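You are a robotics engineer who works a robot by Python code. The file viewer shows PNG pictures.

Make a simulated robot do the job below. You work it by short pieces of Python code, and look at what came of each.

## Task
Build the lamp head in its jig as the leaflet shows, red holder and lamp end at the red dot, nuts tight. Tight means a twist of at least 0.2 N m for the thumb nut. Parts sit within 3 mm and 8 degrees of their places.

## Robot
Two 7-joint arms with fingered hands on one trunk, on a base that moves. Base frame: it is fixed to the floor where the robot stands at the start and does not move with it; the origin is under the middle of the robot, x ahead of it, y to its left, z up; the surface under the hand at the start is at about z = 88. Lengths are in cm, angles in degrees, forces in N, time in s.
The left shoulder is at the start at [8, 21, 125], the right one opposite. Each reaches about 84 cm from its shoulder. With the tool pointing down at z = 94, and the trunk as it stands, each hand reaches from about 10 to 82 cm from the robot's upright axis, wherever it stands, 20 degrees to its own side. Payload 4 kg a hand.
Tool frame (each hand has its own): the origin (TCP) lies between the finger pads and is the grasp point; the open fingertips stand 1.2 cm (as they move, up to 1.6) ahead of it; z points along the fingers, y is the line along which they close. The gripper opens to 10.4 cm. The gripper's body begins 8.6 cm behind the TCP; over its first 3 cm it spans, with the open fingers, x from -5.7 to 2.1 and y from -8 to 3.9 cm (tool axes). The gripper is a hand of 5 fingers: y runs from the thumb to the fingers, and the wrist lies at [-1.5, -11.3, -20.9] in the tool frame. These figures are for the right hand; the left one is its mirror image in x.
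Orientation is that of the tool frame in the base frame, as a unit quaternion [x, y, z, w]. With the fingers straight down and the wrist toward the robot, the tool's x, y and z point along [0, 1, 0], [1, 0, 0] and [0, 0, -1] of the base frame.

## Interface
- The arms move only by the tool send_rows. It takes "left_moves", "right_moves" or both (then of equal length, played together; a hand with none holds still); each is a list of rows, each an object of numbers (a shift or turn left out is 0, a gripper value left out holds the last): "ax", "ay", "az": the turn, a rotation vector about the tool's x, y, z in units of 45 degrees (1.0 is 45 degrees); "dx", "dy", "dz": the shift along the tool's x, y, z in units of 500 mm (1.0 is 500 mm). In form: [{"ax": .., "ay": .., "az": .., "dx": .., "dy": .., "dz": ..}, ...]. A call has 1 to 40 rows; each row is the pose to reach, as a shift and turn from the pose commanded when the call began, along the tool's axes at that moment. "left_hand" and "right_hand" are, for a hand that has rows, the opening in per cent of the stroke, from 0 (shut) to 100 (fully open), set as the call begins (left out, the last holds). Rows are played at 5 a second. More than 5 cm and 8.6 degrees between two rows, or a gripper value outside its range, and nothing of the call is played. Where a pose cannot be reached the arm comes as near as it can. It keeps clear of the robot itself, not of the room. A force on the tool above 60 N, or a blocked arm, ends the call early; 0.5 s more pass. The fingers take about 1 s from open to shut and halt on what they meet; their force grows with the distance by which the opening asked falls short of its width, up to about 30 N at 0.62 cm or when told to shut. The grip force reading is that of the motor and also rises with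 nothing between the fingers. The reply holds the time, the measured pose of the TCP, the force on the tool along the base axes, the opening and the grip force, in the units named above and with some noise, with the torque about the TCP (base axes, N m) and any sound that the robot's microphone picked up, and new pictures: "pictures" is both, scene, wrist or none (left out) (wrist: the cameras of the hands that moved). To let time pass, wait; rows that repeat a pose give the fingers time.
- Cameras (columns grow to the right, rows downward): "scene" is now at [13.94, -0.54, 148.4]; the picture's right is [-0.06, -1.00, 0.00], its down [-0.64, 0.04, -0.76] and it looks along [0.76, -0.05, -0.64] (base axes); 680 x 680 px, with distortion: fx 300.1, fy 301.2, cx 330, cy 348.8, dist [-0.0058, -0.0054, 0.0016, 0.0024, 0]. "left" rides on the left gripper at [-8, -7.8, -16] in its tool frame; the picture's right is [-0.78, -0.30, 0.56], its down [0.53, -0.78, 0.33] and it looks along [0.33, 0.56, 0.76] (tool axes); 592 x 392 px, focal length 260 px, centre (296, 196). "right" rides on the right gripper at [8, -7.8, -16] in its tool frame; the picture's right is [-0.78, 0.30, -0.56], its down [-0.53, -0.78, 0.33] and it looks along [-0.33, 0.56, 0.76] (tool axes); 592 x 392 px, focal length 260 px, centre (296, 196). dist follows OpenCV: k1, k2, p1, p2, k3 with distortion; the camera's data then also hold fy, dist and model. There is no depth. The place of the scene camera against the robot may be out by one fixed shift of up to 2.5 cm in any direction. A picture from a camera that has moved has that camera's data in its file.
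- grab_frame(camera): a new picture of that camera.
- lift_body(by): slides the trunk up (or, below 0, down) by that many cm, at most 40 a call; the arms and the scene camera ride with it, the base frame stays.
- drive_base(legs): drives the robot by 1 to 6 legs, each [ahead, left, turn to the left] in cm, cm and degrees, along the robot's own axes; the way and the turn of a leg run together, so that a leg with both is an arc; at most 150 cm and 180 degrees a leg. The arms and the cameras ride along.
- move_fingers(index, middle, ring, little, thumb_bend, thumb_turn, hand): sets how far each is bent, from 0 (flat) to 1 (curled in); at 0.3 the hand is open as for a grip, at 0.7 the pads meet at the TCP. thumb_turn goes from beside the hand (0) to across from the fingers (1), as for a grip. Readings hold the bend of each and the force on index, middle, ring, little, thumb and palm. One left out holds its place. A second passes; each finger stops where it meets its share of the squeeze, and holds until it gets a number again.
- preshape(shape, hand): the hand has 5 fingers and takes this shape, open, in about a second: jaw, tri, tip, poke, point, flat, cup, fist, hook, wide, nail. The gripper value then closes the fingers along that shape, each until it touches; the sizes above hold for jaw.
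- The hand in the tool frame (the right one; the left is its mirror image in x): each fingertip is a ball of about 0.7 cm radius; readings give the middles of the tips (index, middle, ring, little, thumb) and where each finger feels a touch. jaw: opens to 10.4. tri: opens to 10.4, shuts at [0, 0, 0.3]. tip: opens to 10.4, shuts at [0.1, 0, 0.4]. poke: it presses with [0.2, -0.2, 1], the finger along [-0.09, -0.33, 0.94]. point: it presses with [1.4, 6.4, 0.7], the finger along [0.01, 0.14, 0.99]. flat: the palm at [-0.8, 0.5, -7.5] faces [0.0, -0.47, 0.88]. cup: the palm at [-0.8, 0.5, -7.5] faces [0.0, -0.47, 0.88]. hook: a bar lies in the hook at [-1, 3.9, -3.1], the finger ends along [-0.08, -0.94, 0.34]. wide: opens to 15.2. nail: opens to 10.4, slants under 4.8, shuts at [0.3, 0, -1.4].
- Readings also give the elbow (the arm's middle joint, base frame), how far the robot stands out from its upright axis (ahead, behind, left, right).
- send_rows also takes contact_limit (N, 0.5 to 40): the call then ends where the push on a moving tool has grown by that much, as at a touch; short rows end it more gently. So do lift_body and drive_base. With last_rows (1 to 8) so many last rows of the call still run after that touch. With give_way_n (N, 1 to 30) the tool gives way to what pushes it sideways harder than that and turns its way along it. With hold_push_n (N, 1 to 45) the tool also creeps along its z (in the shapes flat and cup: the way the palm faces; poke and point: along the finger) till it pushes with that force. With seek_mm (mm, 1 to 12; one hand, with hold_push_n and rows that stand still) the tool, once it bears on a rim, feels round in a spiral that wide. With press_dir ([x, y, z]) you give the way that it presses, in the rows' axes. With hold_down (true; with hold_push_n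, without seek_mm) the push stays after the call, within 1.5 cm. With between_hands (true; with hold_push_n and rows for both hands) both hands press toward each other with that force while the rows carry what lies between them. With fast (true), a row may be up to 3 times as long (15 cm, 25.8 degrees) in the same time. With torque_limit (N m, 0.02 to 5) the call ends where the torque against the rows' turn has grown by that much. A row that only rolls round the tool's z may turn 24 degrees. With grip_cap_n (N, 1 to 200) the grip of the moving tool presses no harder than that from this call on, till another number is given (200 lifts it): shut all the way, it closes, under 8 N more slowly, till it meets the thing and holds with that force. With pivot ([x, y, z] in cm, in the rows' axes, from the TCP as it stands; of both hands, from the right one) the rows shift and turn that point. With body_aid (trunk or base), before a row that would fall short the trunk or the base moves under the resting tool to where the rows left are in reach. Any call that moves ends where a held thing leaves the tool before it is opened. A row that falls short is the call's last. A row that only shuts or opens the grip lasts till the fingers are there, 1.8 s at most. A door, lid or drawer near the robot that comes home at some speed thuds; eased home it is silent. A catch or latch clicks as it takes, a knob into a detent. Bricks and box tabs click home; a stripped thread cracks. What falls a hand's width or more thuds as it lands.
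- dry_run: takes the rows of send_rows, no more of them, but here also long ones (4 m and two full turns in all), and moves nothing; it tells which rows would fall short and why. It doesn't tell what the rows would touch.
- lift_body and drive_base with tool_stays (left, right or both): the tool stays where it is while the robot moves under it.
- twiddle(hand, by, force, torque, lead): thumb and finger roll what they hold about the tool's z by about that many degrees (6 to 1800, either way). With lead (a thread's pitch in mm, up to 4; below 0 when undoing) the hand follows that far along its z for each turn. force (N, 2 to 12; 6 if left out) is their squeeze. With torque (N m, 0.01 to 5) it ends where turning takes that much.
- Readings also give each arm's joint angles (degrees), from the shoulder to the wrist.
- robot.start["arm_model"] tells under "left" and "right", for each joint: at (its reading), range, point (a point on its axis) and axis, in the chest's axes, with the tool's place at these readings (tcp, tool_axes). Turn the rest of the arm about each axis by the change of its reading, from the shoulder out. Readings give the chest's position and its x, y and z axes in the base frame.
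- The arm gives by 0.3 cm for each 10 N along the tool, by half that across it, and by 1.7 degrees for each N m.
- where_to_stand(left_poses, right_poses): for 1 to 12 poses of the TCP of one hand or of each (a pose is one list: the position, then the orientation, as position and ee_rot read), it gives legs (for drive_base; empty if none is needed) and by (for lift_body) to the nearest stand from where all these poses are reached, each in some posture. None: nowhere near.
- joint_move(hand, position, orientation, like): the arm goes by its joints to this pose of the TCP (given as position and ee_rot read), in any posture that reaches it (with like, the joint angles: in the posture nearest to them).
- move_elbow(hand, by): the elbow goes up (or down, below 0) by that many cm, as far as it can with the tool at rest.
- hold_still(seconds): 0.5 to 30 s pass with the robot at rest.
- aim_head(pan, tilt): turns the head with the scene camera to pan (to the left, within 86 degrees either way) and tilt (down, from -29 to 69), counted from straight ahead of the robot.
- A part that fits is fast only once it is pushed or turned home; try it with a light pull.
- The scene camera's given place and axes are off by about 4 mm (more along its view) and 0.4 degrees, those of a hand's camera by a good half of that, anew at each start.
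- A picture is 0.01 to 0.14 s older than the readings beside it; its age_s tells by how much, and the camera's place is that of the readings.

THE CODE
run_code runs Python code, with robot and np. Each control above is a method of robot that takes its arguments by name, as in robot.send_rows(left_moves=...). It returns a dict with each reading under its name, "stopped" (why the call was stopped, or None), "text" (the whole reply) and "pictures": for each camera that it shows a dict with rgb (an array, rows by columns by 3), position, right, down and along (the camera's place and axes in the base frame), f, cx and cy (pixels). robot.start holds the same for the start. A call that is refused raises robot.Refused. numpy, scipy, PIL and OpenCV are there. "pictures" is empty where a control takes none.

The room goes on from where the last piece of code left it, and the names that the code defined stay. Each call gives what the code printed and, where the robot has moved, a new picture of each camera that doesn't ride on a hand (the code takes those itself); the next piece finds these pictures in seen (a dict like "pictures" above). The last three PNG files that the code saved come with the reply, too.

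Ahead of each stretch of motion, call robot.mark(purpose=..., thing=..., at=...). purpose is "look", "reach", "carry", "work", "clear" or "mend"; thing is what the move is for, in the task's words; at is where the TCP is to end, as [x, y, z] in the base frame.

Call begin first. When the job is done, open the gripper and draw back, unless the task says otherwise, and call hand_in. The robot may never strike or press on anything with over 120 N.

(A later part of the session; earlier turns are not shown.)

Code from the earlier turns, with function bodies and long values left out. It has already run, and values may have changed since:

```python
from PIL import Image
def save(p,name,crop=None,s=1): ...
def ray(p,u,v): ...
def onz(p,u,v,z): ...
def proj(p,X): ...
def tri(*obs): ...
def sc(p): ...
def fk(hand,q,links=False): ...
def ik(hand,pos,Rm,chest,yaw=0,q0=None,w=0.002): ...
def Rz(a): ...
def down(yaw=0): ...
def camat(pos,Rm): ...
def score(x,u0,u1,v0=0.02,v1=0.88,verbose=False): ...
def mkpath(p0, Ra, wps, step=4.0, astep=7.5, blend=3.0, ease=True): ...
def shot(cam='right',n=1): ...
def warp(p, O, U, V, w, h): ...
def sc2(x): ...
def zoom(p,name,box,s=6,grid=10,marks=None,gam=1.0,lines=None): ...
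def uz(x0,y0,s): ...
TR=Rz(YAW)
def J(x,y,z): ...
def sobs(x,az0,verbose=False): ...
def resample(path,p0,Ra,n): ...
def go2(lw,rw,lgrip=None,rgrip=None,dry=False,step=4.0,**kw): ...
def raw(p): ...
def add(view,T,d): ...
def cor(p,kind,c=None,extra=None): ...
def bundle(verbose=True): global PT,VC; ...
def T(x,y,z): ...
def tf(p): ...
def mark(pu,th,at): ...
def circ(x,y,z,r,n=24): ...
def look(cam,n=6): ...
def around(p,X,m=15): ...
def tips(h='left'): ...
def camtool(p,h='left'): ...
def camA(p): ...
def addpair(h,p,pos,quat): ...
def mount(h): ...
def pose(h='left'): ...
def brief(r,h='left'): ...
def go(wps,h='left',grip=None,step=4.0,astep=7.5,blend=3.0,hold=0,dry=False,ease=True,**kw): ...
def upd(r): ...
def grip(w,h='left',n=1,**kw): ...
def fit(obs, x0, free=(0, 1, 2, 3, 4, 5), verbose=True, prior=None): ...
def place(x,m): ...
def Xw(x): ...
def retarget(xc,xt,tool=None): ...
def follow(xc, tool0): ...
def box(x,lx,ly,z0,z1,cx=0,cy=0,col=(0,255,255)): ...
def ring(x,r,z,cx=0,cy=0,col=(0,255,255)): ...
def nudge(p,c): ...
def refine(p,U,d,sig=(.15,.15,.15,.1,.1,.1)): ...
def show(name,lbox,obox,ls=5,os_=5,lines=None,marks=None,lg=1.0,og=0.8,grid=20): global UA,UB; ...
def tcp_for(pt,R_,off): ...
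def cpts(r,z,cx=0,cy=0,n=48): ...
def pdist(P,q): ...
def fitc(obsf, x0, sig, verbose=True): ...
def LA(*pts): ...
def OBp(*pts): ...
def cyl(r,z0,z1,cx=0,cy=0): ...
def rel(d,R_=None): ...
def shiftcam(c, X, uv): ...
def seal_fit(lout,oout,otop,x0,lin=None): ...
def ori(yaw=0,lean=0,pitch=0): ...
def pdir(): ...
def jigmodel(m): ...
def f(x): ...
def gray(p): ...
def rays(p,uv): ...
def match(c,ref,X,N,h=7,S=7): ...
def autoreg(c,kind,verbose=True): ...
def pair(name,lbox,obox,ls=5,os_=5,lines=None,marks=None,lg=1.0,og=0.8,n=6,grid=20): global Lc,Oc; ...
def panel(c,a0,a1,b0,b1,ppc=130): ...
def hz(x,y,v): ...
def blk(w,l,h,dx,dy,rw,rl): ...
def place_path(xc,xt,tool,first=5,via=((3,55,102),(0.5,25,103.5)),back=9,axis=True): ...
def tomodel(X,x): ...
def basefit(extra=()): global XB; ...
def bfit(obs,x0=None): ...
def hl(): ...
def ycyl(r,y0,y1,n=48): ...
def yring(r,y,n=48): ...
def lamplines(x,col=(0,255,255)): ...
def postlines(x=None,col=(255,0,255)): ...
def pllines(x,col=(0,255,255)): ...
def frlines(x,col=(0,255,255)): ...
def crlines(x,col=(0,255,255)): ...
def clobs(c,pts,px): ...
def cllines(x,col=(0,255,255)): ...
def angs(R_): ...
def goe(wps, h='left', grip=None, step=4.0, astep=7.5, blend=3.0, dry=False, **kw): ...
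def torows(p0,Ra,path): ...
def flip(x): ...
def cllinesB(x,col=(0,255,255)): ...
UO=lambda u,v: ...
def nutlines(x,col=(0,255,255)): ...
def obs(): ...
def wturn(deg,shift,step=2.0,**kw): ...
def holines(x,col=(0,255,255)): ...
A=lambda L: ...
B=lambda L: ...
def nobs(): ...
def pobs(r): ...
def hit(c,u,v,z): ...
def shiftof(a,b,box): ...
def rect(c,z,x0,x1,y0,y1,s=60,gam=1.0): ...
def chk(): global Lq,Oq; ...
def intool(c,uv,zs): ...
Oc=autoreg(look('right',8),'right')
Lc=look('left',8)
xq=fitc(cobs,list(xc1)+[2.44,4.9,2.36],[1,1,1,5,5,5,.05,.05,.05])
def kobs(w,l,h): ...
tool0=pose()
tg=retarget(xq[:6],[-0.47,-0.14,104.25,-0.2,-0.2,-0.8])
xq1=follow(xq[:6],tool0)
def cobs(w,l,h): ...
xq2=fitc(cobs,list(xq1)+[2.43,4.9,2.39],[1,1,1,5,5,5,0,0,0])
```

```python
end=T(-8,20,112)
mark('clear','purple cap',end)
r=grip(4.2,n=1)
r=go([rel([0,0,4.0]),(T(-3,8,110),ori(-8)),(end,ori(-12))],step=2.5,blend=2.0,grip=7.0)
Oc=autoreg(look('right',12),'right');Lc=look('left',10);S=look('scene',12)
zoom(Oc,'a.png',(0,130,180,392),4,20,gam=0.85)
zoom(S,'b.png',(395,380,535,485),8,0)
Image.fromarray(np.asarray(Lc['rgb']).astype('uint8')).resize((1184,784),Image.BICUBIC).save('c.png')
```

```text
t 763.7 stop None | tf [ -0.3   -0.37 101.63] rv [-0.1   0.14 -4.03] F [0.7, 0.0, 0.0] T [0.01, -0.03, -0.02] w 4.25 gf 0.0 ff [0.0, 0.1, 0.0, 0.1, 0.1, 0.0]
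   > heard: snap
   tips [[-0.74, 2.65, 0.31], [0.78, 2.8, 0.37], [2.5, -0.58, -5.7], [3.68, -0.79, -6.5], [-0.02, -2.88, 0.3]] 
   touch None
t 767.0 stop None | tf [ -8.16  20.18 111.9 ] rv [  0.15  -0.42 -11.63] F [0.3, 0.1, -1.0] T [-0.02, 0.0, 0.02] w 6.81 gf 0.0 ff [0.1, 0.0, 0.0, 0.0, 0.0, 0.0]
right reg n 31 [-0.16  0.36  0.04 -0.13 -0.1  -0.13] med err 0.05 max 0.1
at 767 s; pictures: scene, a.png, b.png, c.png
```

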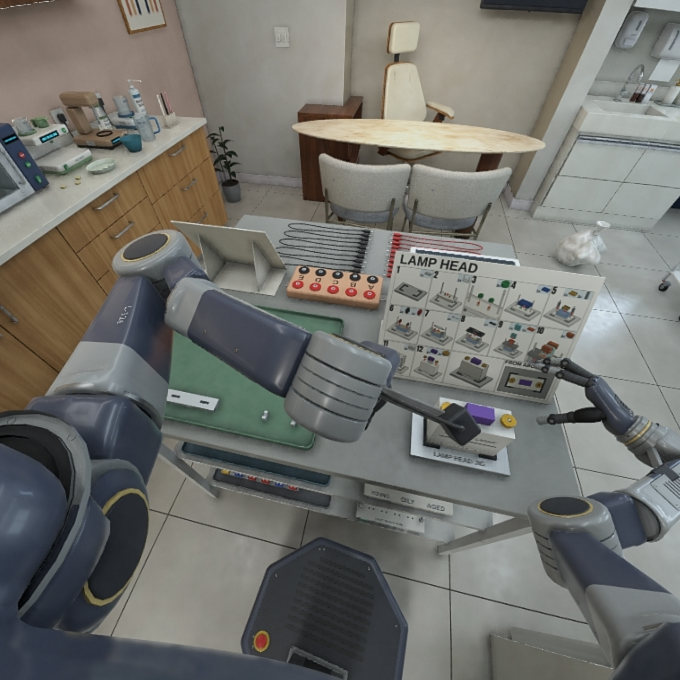

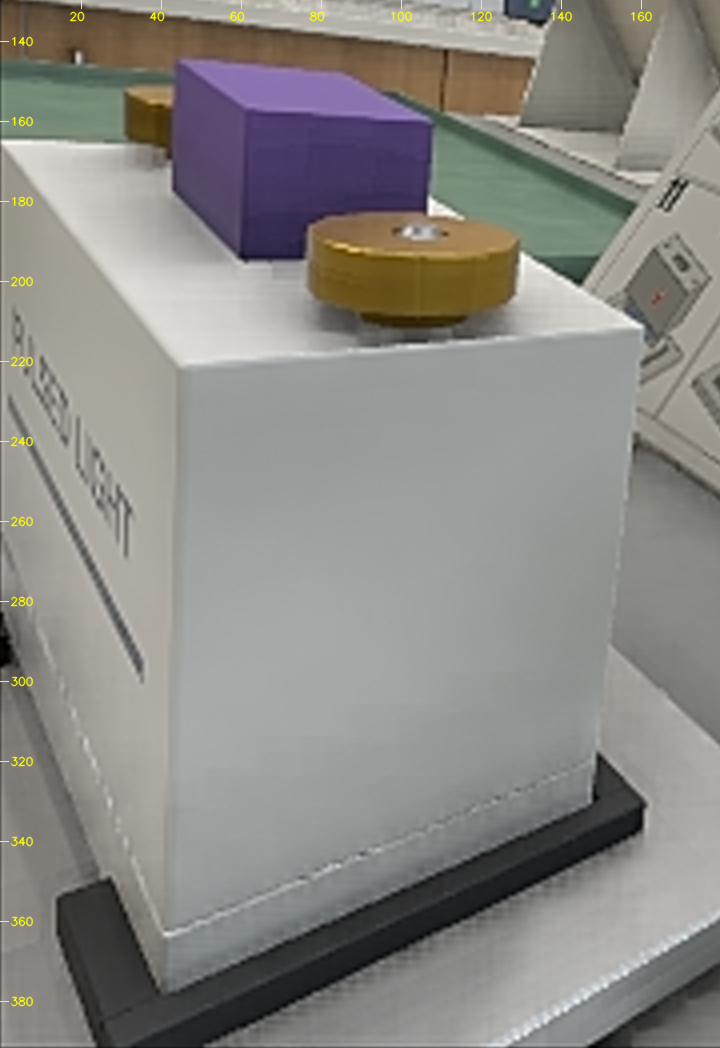

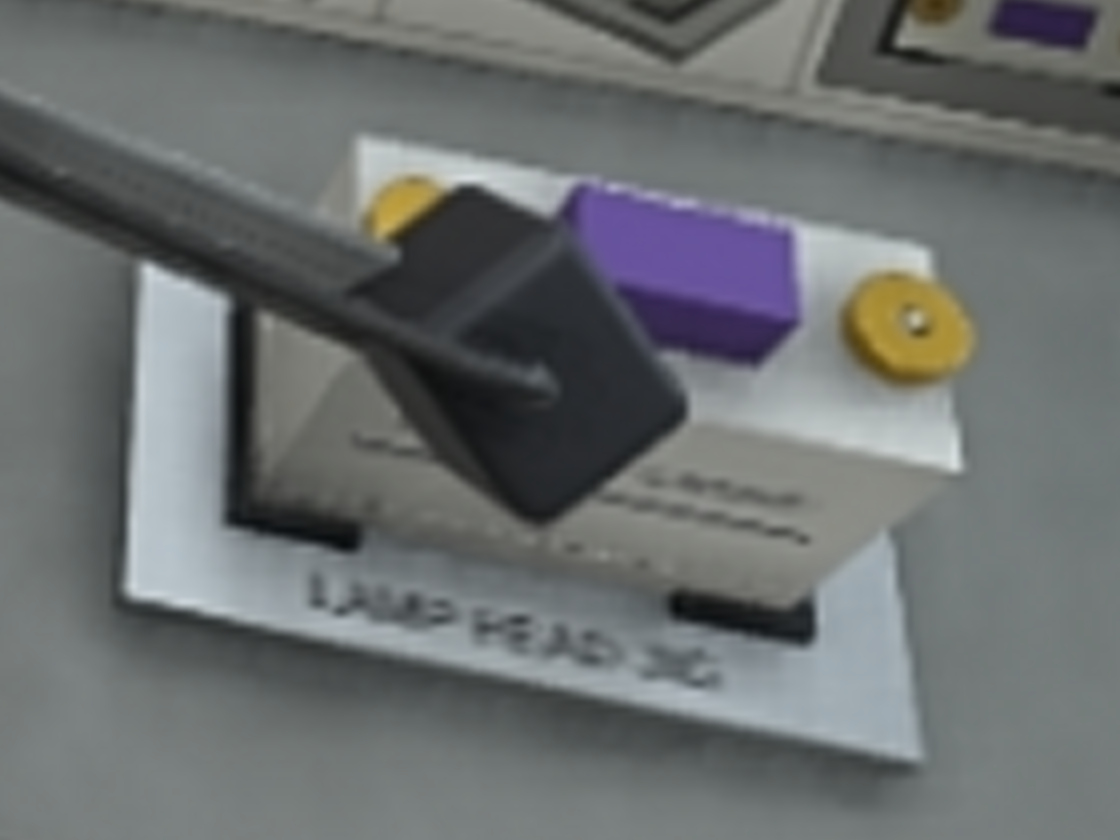

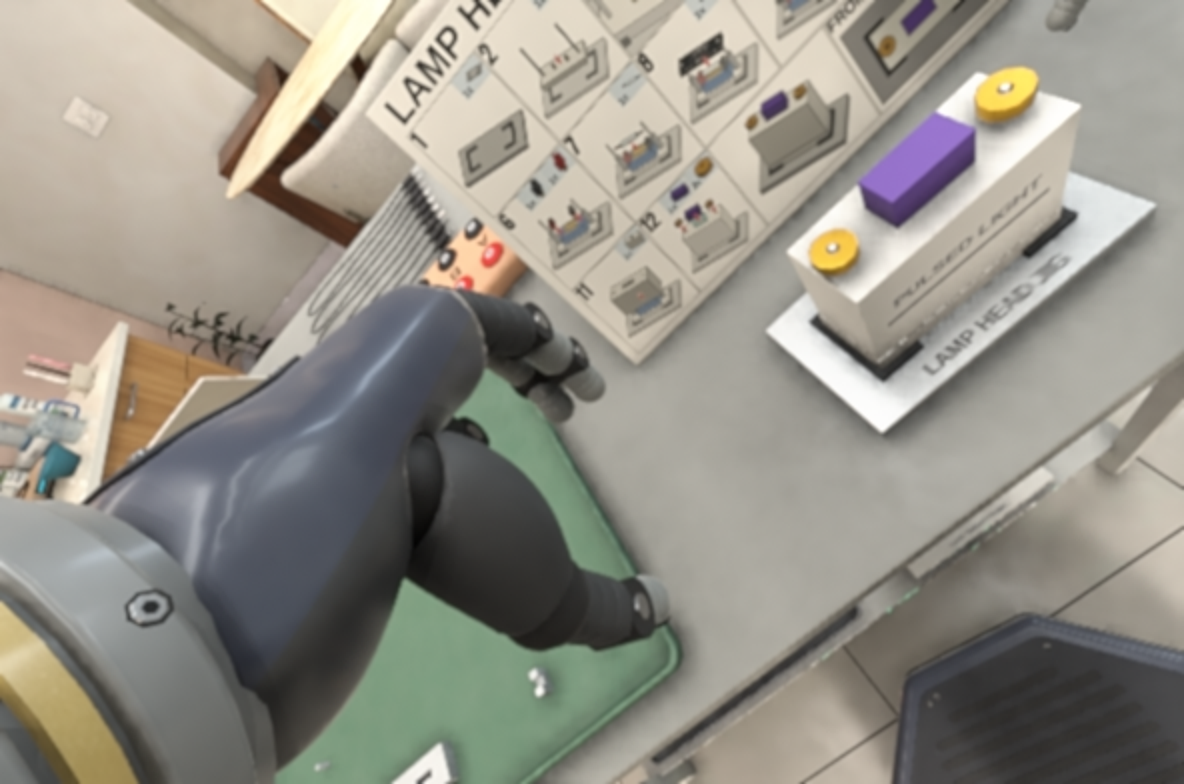

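```python
S0=robot.start['pictures']['scene']
P=T(0,50,88.5)
print(proj(S0,P))
def rect2(c,z,x0,x1,y0,y1,s=14):
    return rect(c,z,x0,x1,y0,y1,s)
a=rect(S0,89,-12,32,28,82,13)
b=rect(seen['scene'],89,-12,32,28,82,13)
Image.fromarray(np.hstack([a,b])).save('a.png')
zoom(Lc,'b.png',(140,310,300,392),7,0);
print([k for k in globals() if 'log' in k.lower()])
```

```text
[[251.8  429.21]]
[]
at 767 s; pictures: a.png, b.png
```

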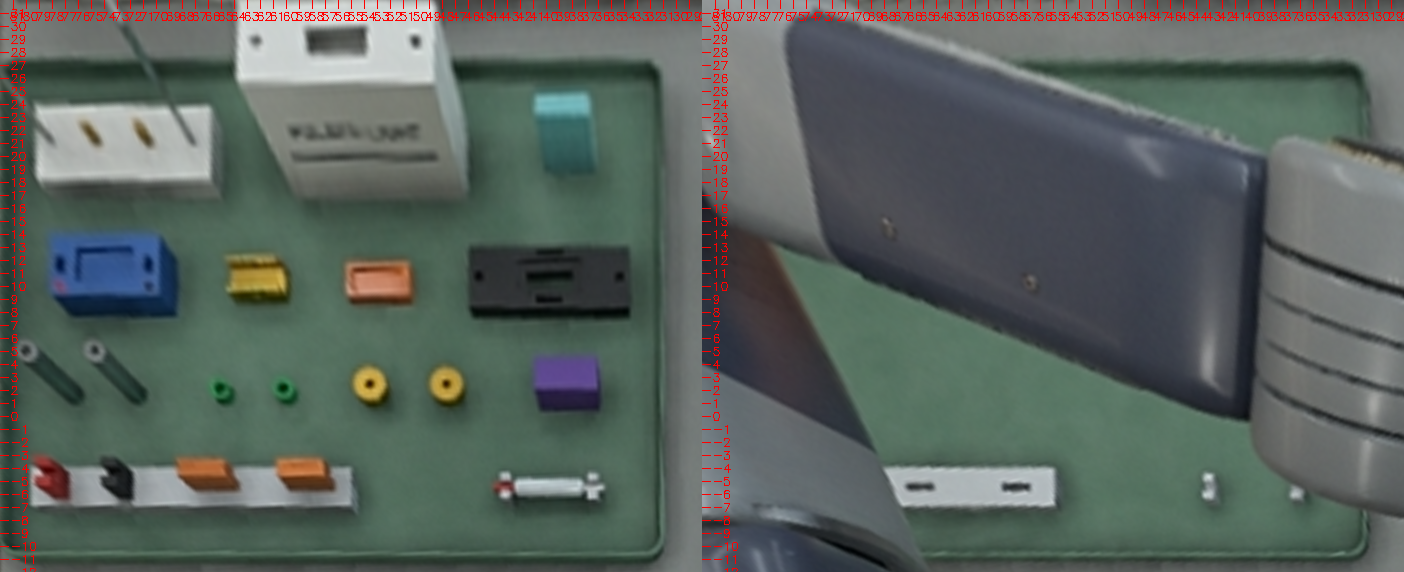

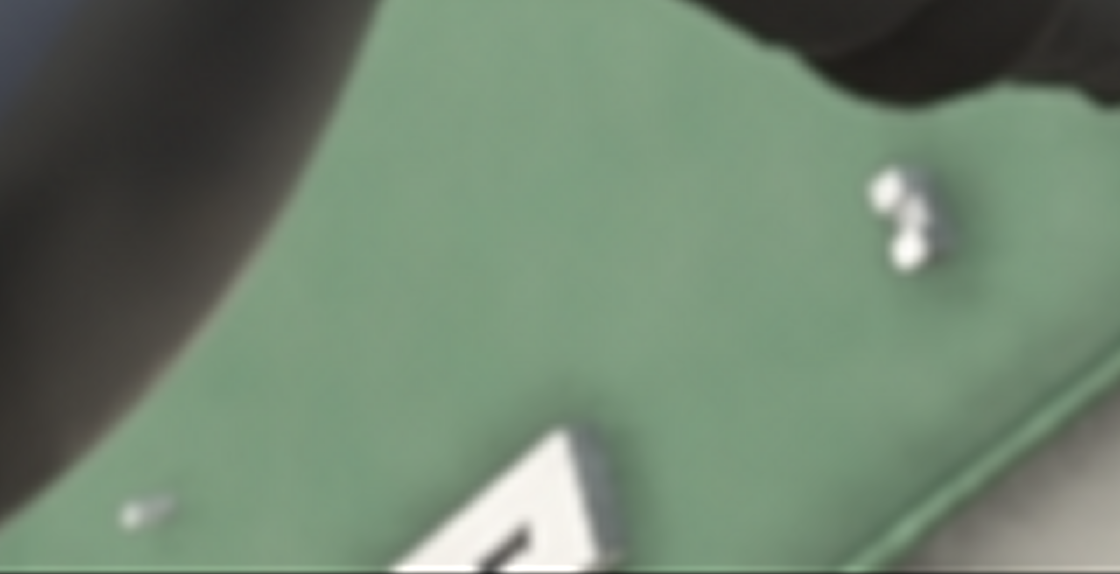

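```python
p,R_=pose('right');print(tf(p),[tf(q) for q in tips('right')])
tg=p+TR@np.array([-7,-7,6.0])
go([(tg,R_)],h='right',dry=True,step=2.5)
mark('clear','lamp head',tg)
r=go([(tg,R_)],h='right',step=2.5)
Oc=look('right',8)
Image.fromarray(np.asarray(Oc['rgb']).astype('uint8')).resize((1184,784),Image.BICUBIC).save('a.png')
```

```text
[  8.53 -13.83  98.64] [array([ 11.96, -11.71, 102.77]), array([ 13.28, -12.47, 102.07]), array([ 14.34, -13.83, 101.62]), array([ 14.69, -16.23, 102.  ]), array([  4.77, -15.32,  94.38])]
6 every row is in reach
right fingertips at the last pose, as now bent (base frame): [[54.0, -53.5, 108.9], [55.2, -54.5, 108.2], [56.1, -55.9, 107.7], [56.2, -58.3, 108.0], [46.5, -56.3, 100.4]]
t 768.7 stop None | tf [  1.35 -20.83 104.58] rv [ 42.98 -36.33  35.11] F [-0.1, 0.3, -0.5] T [-0.01, 0.04, -0.04] w 10.38 gf 0.0 ff [0.1, 0.1, 0.0, 0.0, 0.0, 0.0]
at 769 s; pictures: scene, a.png
```

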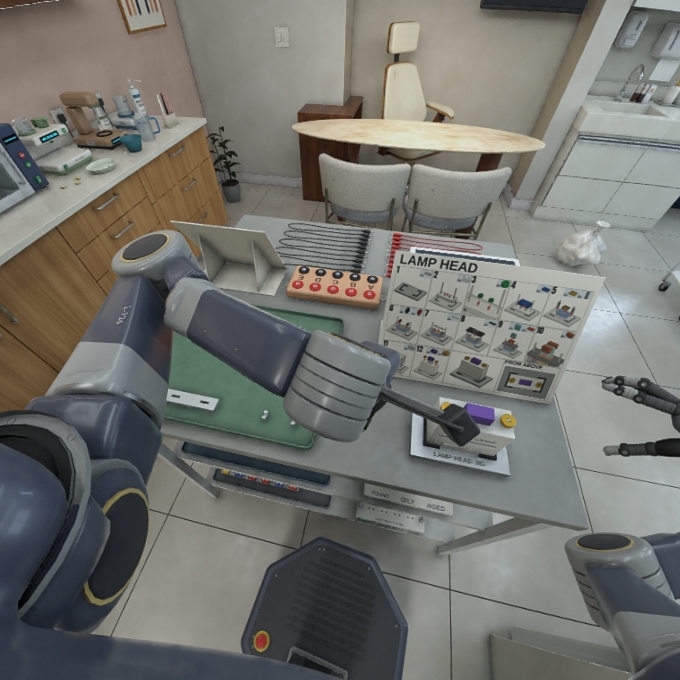

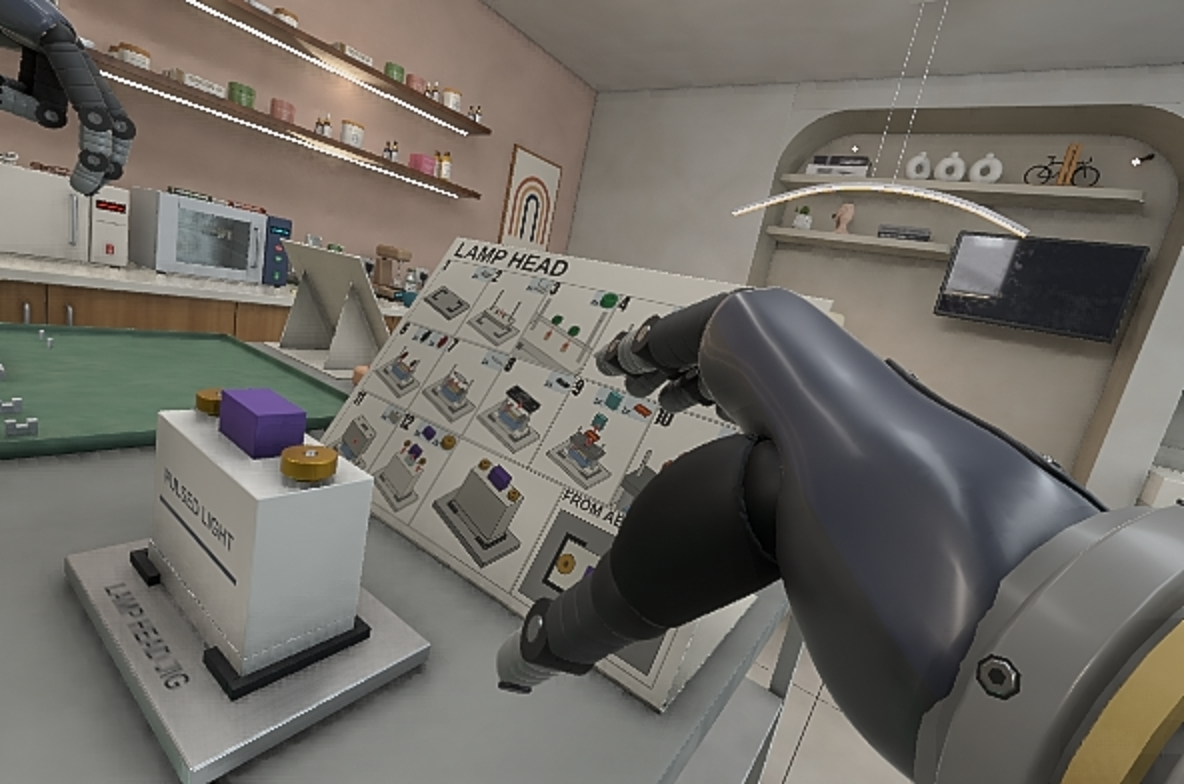

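Request:
hand_in()

```text
Handed in.
```

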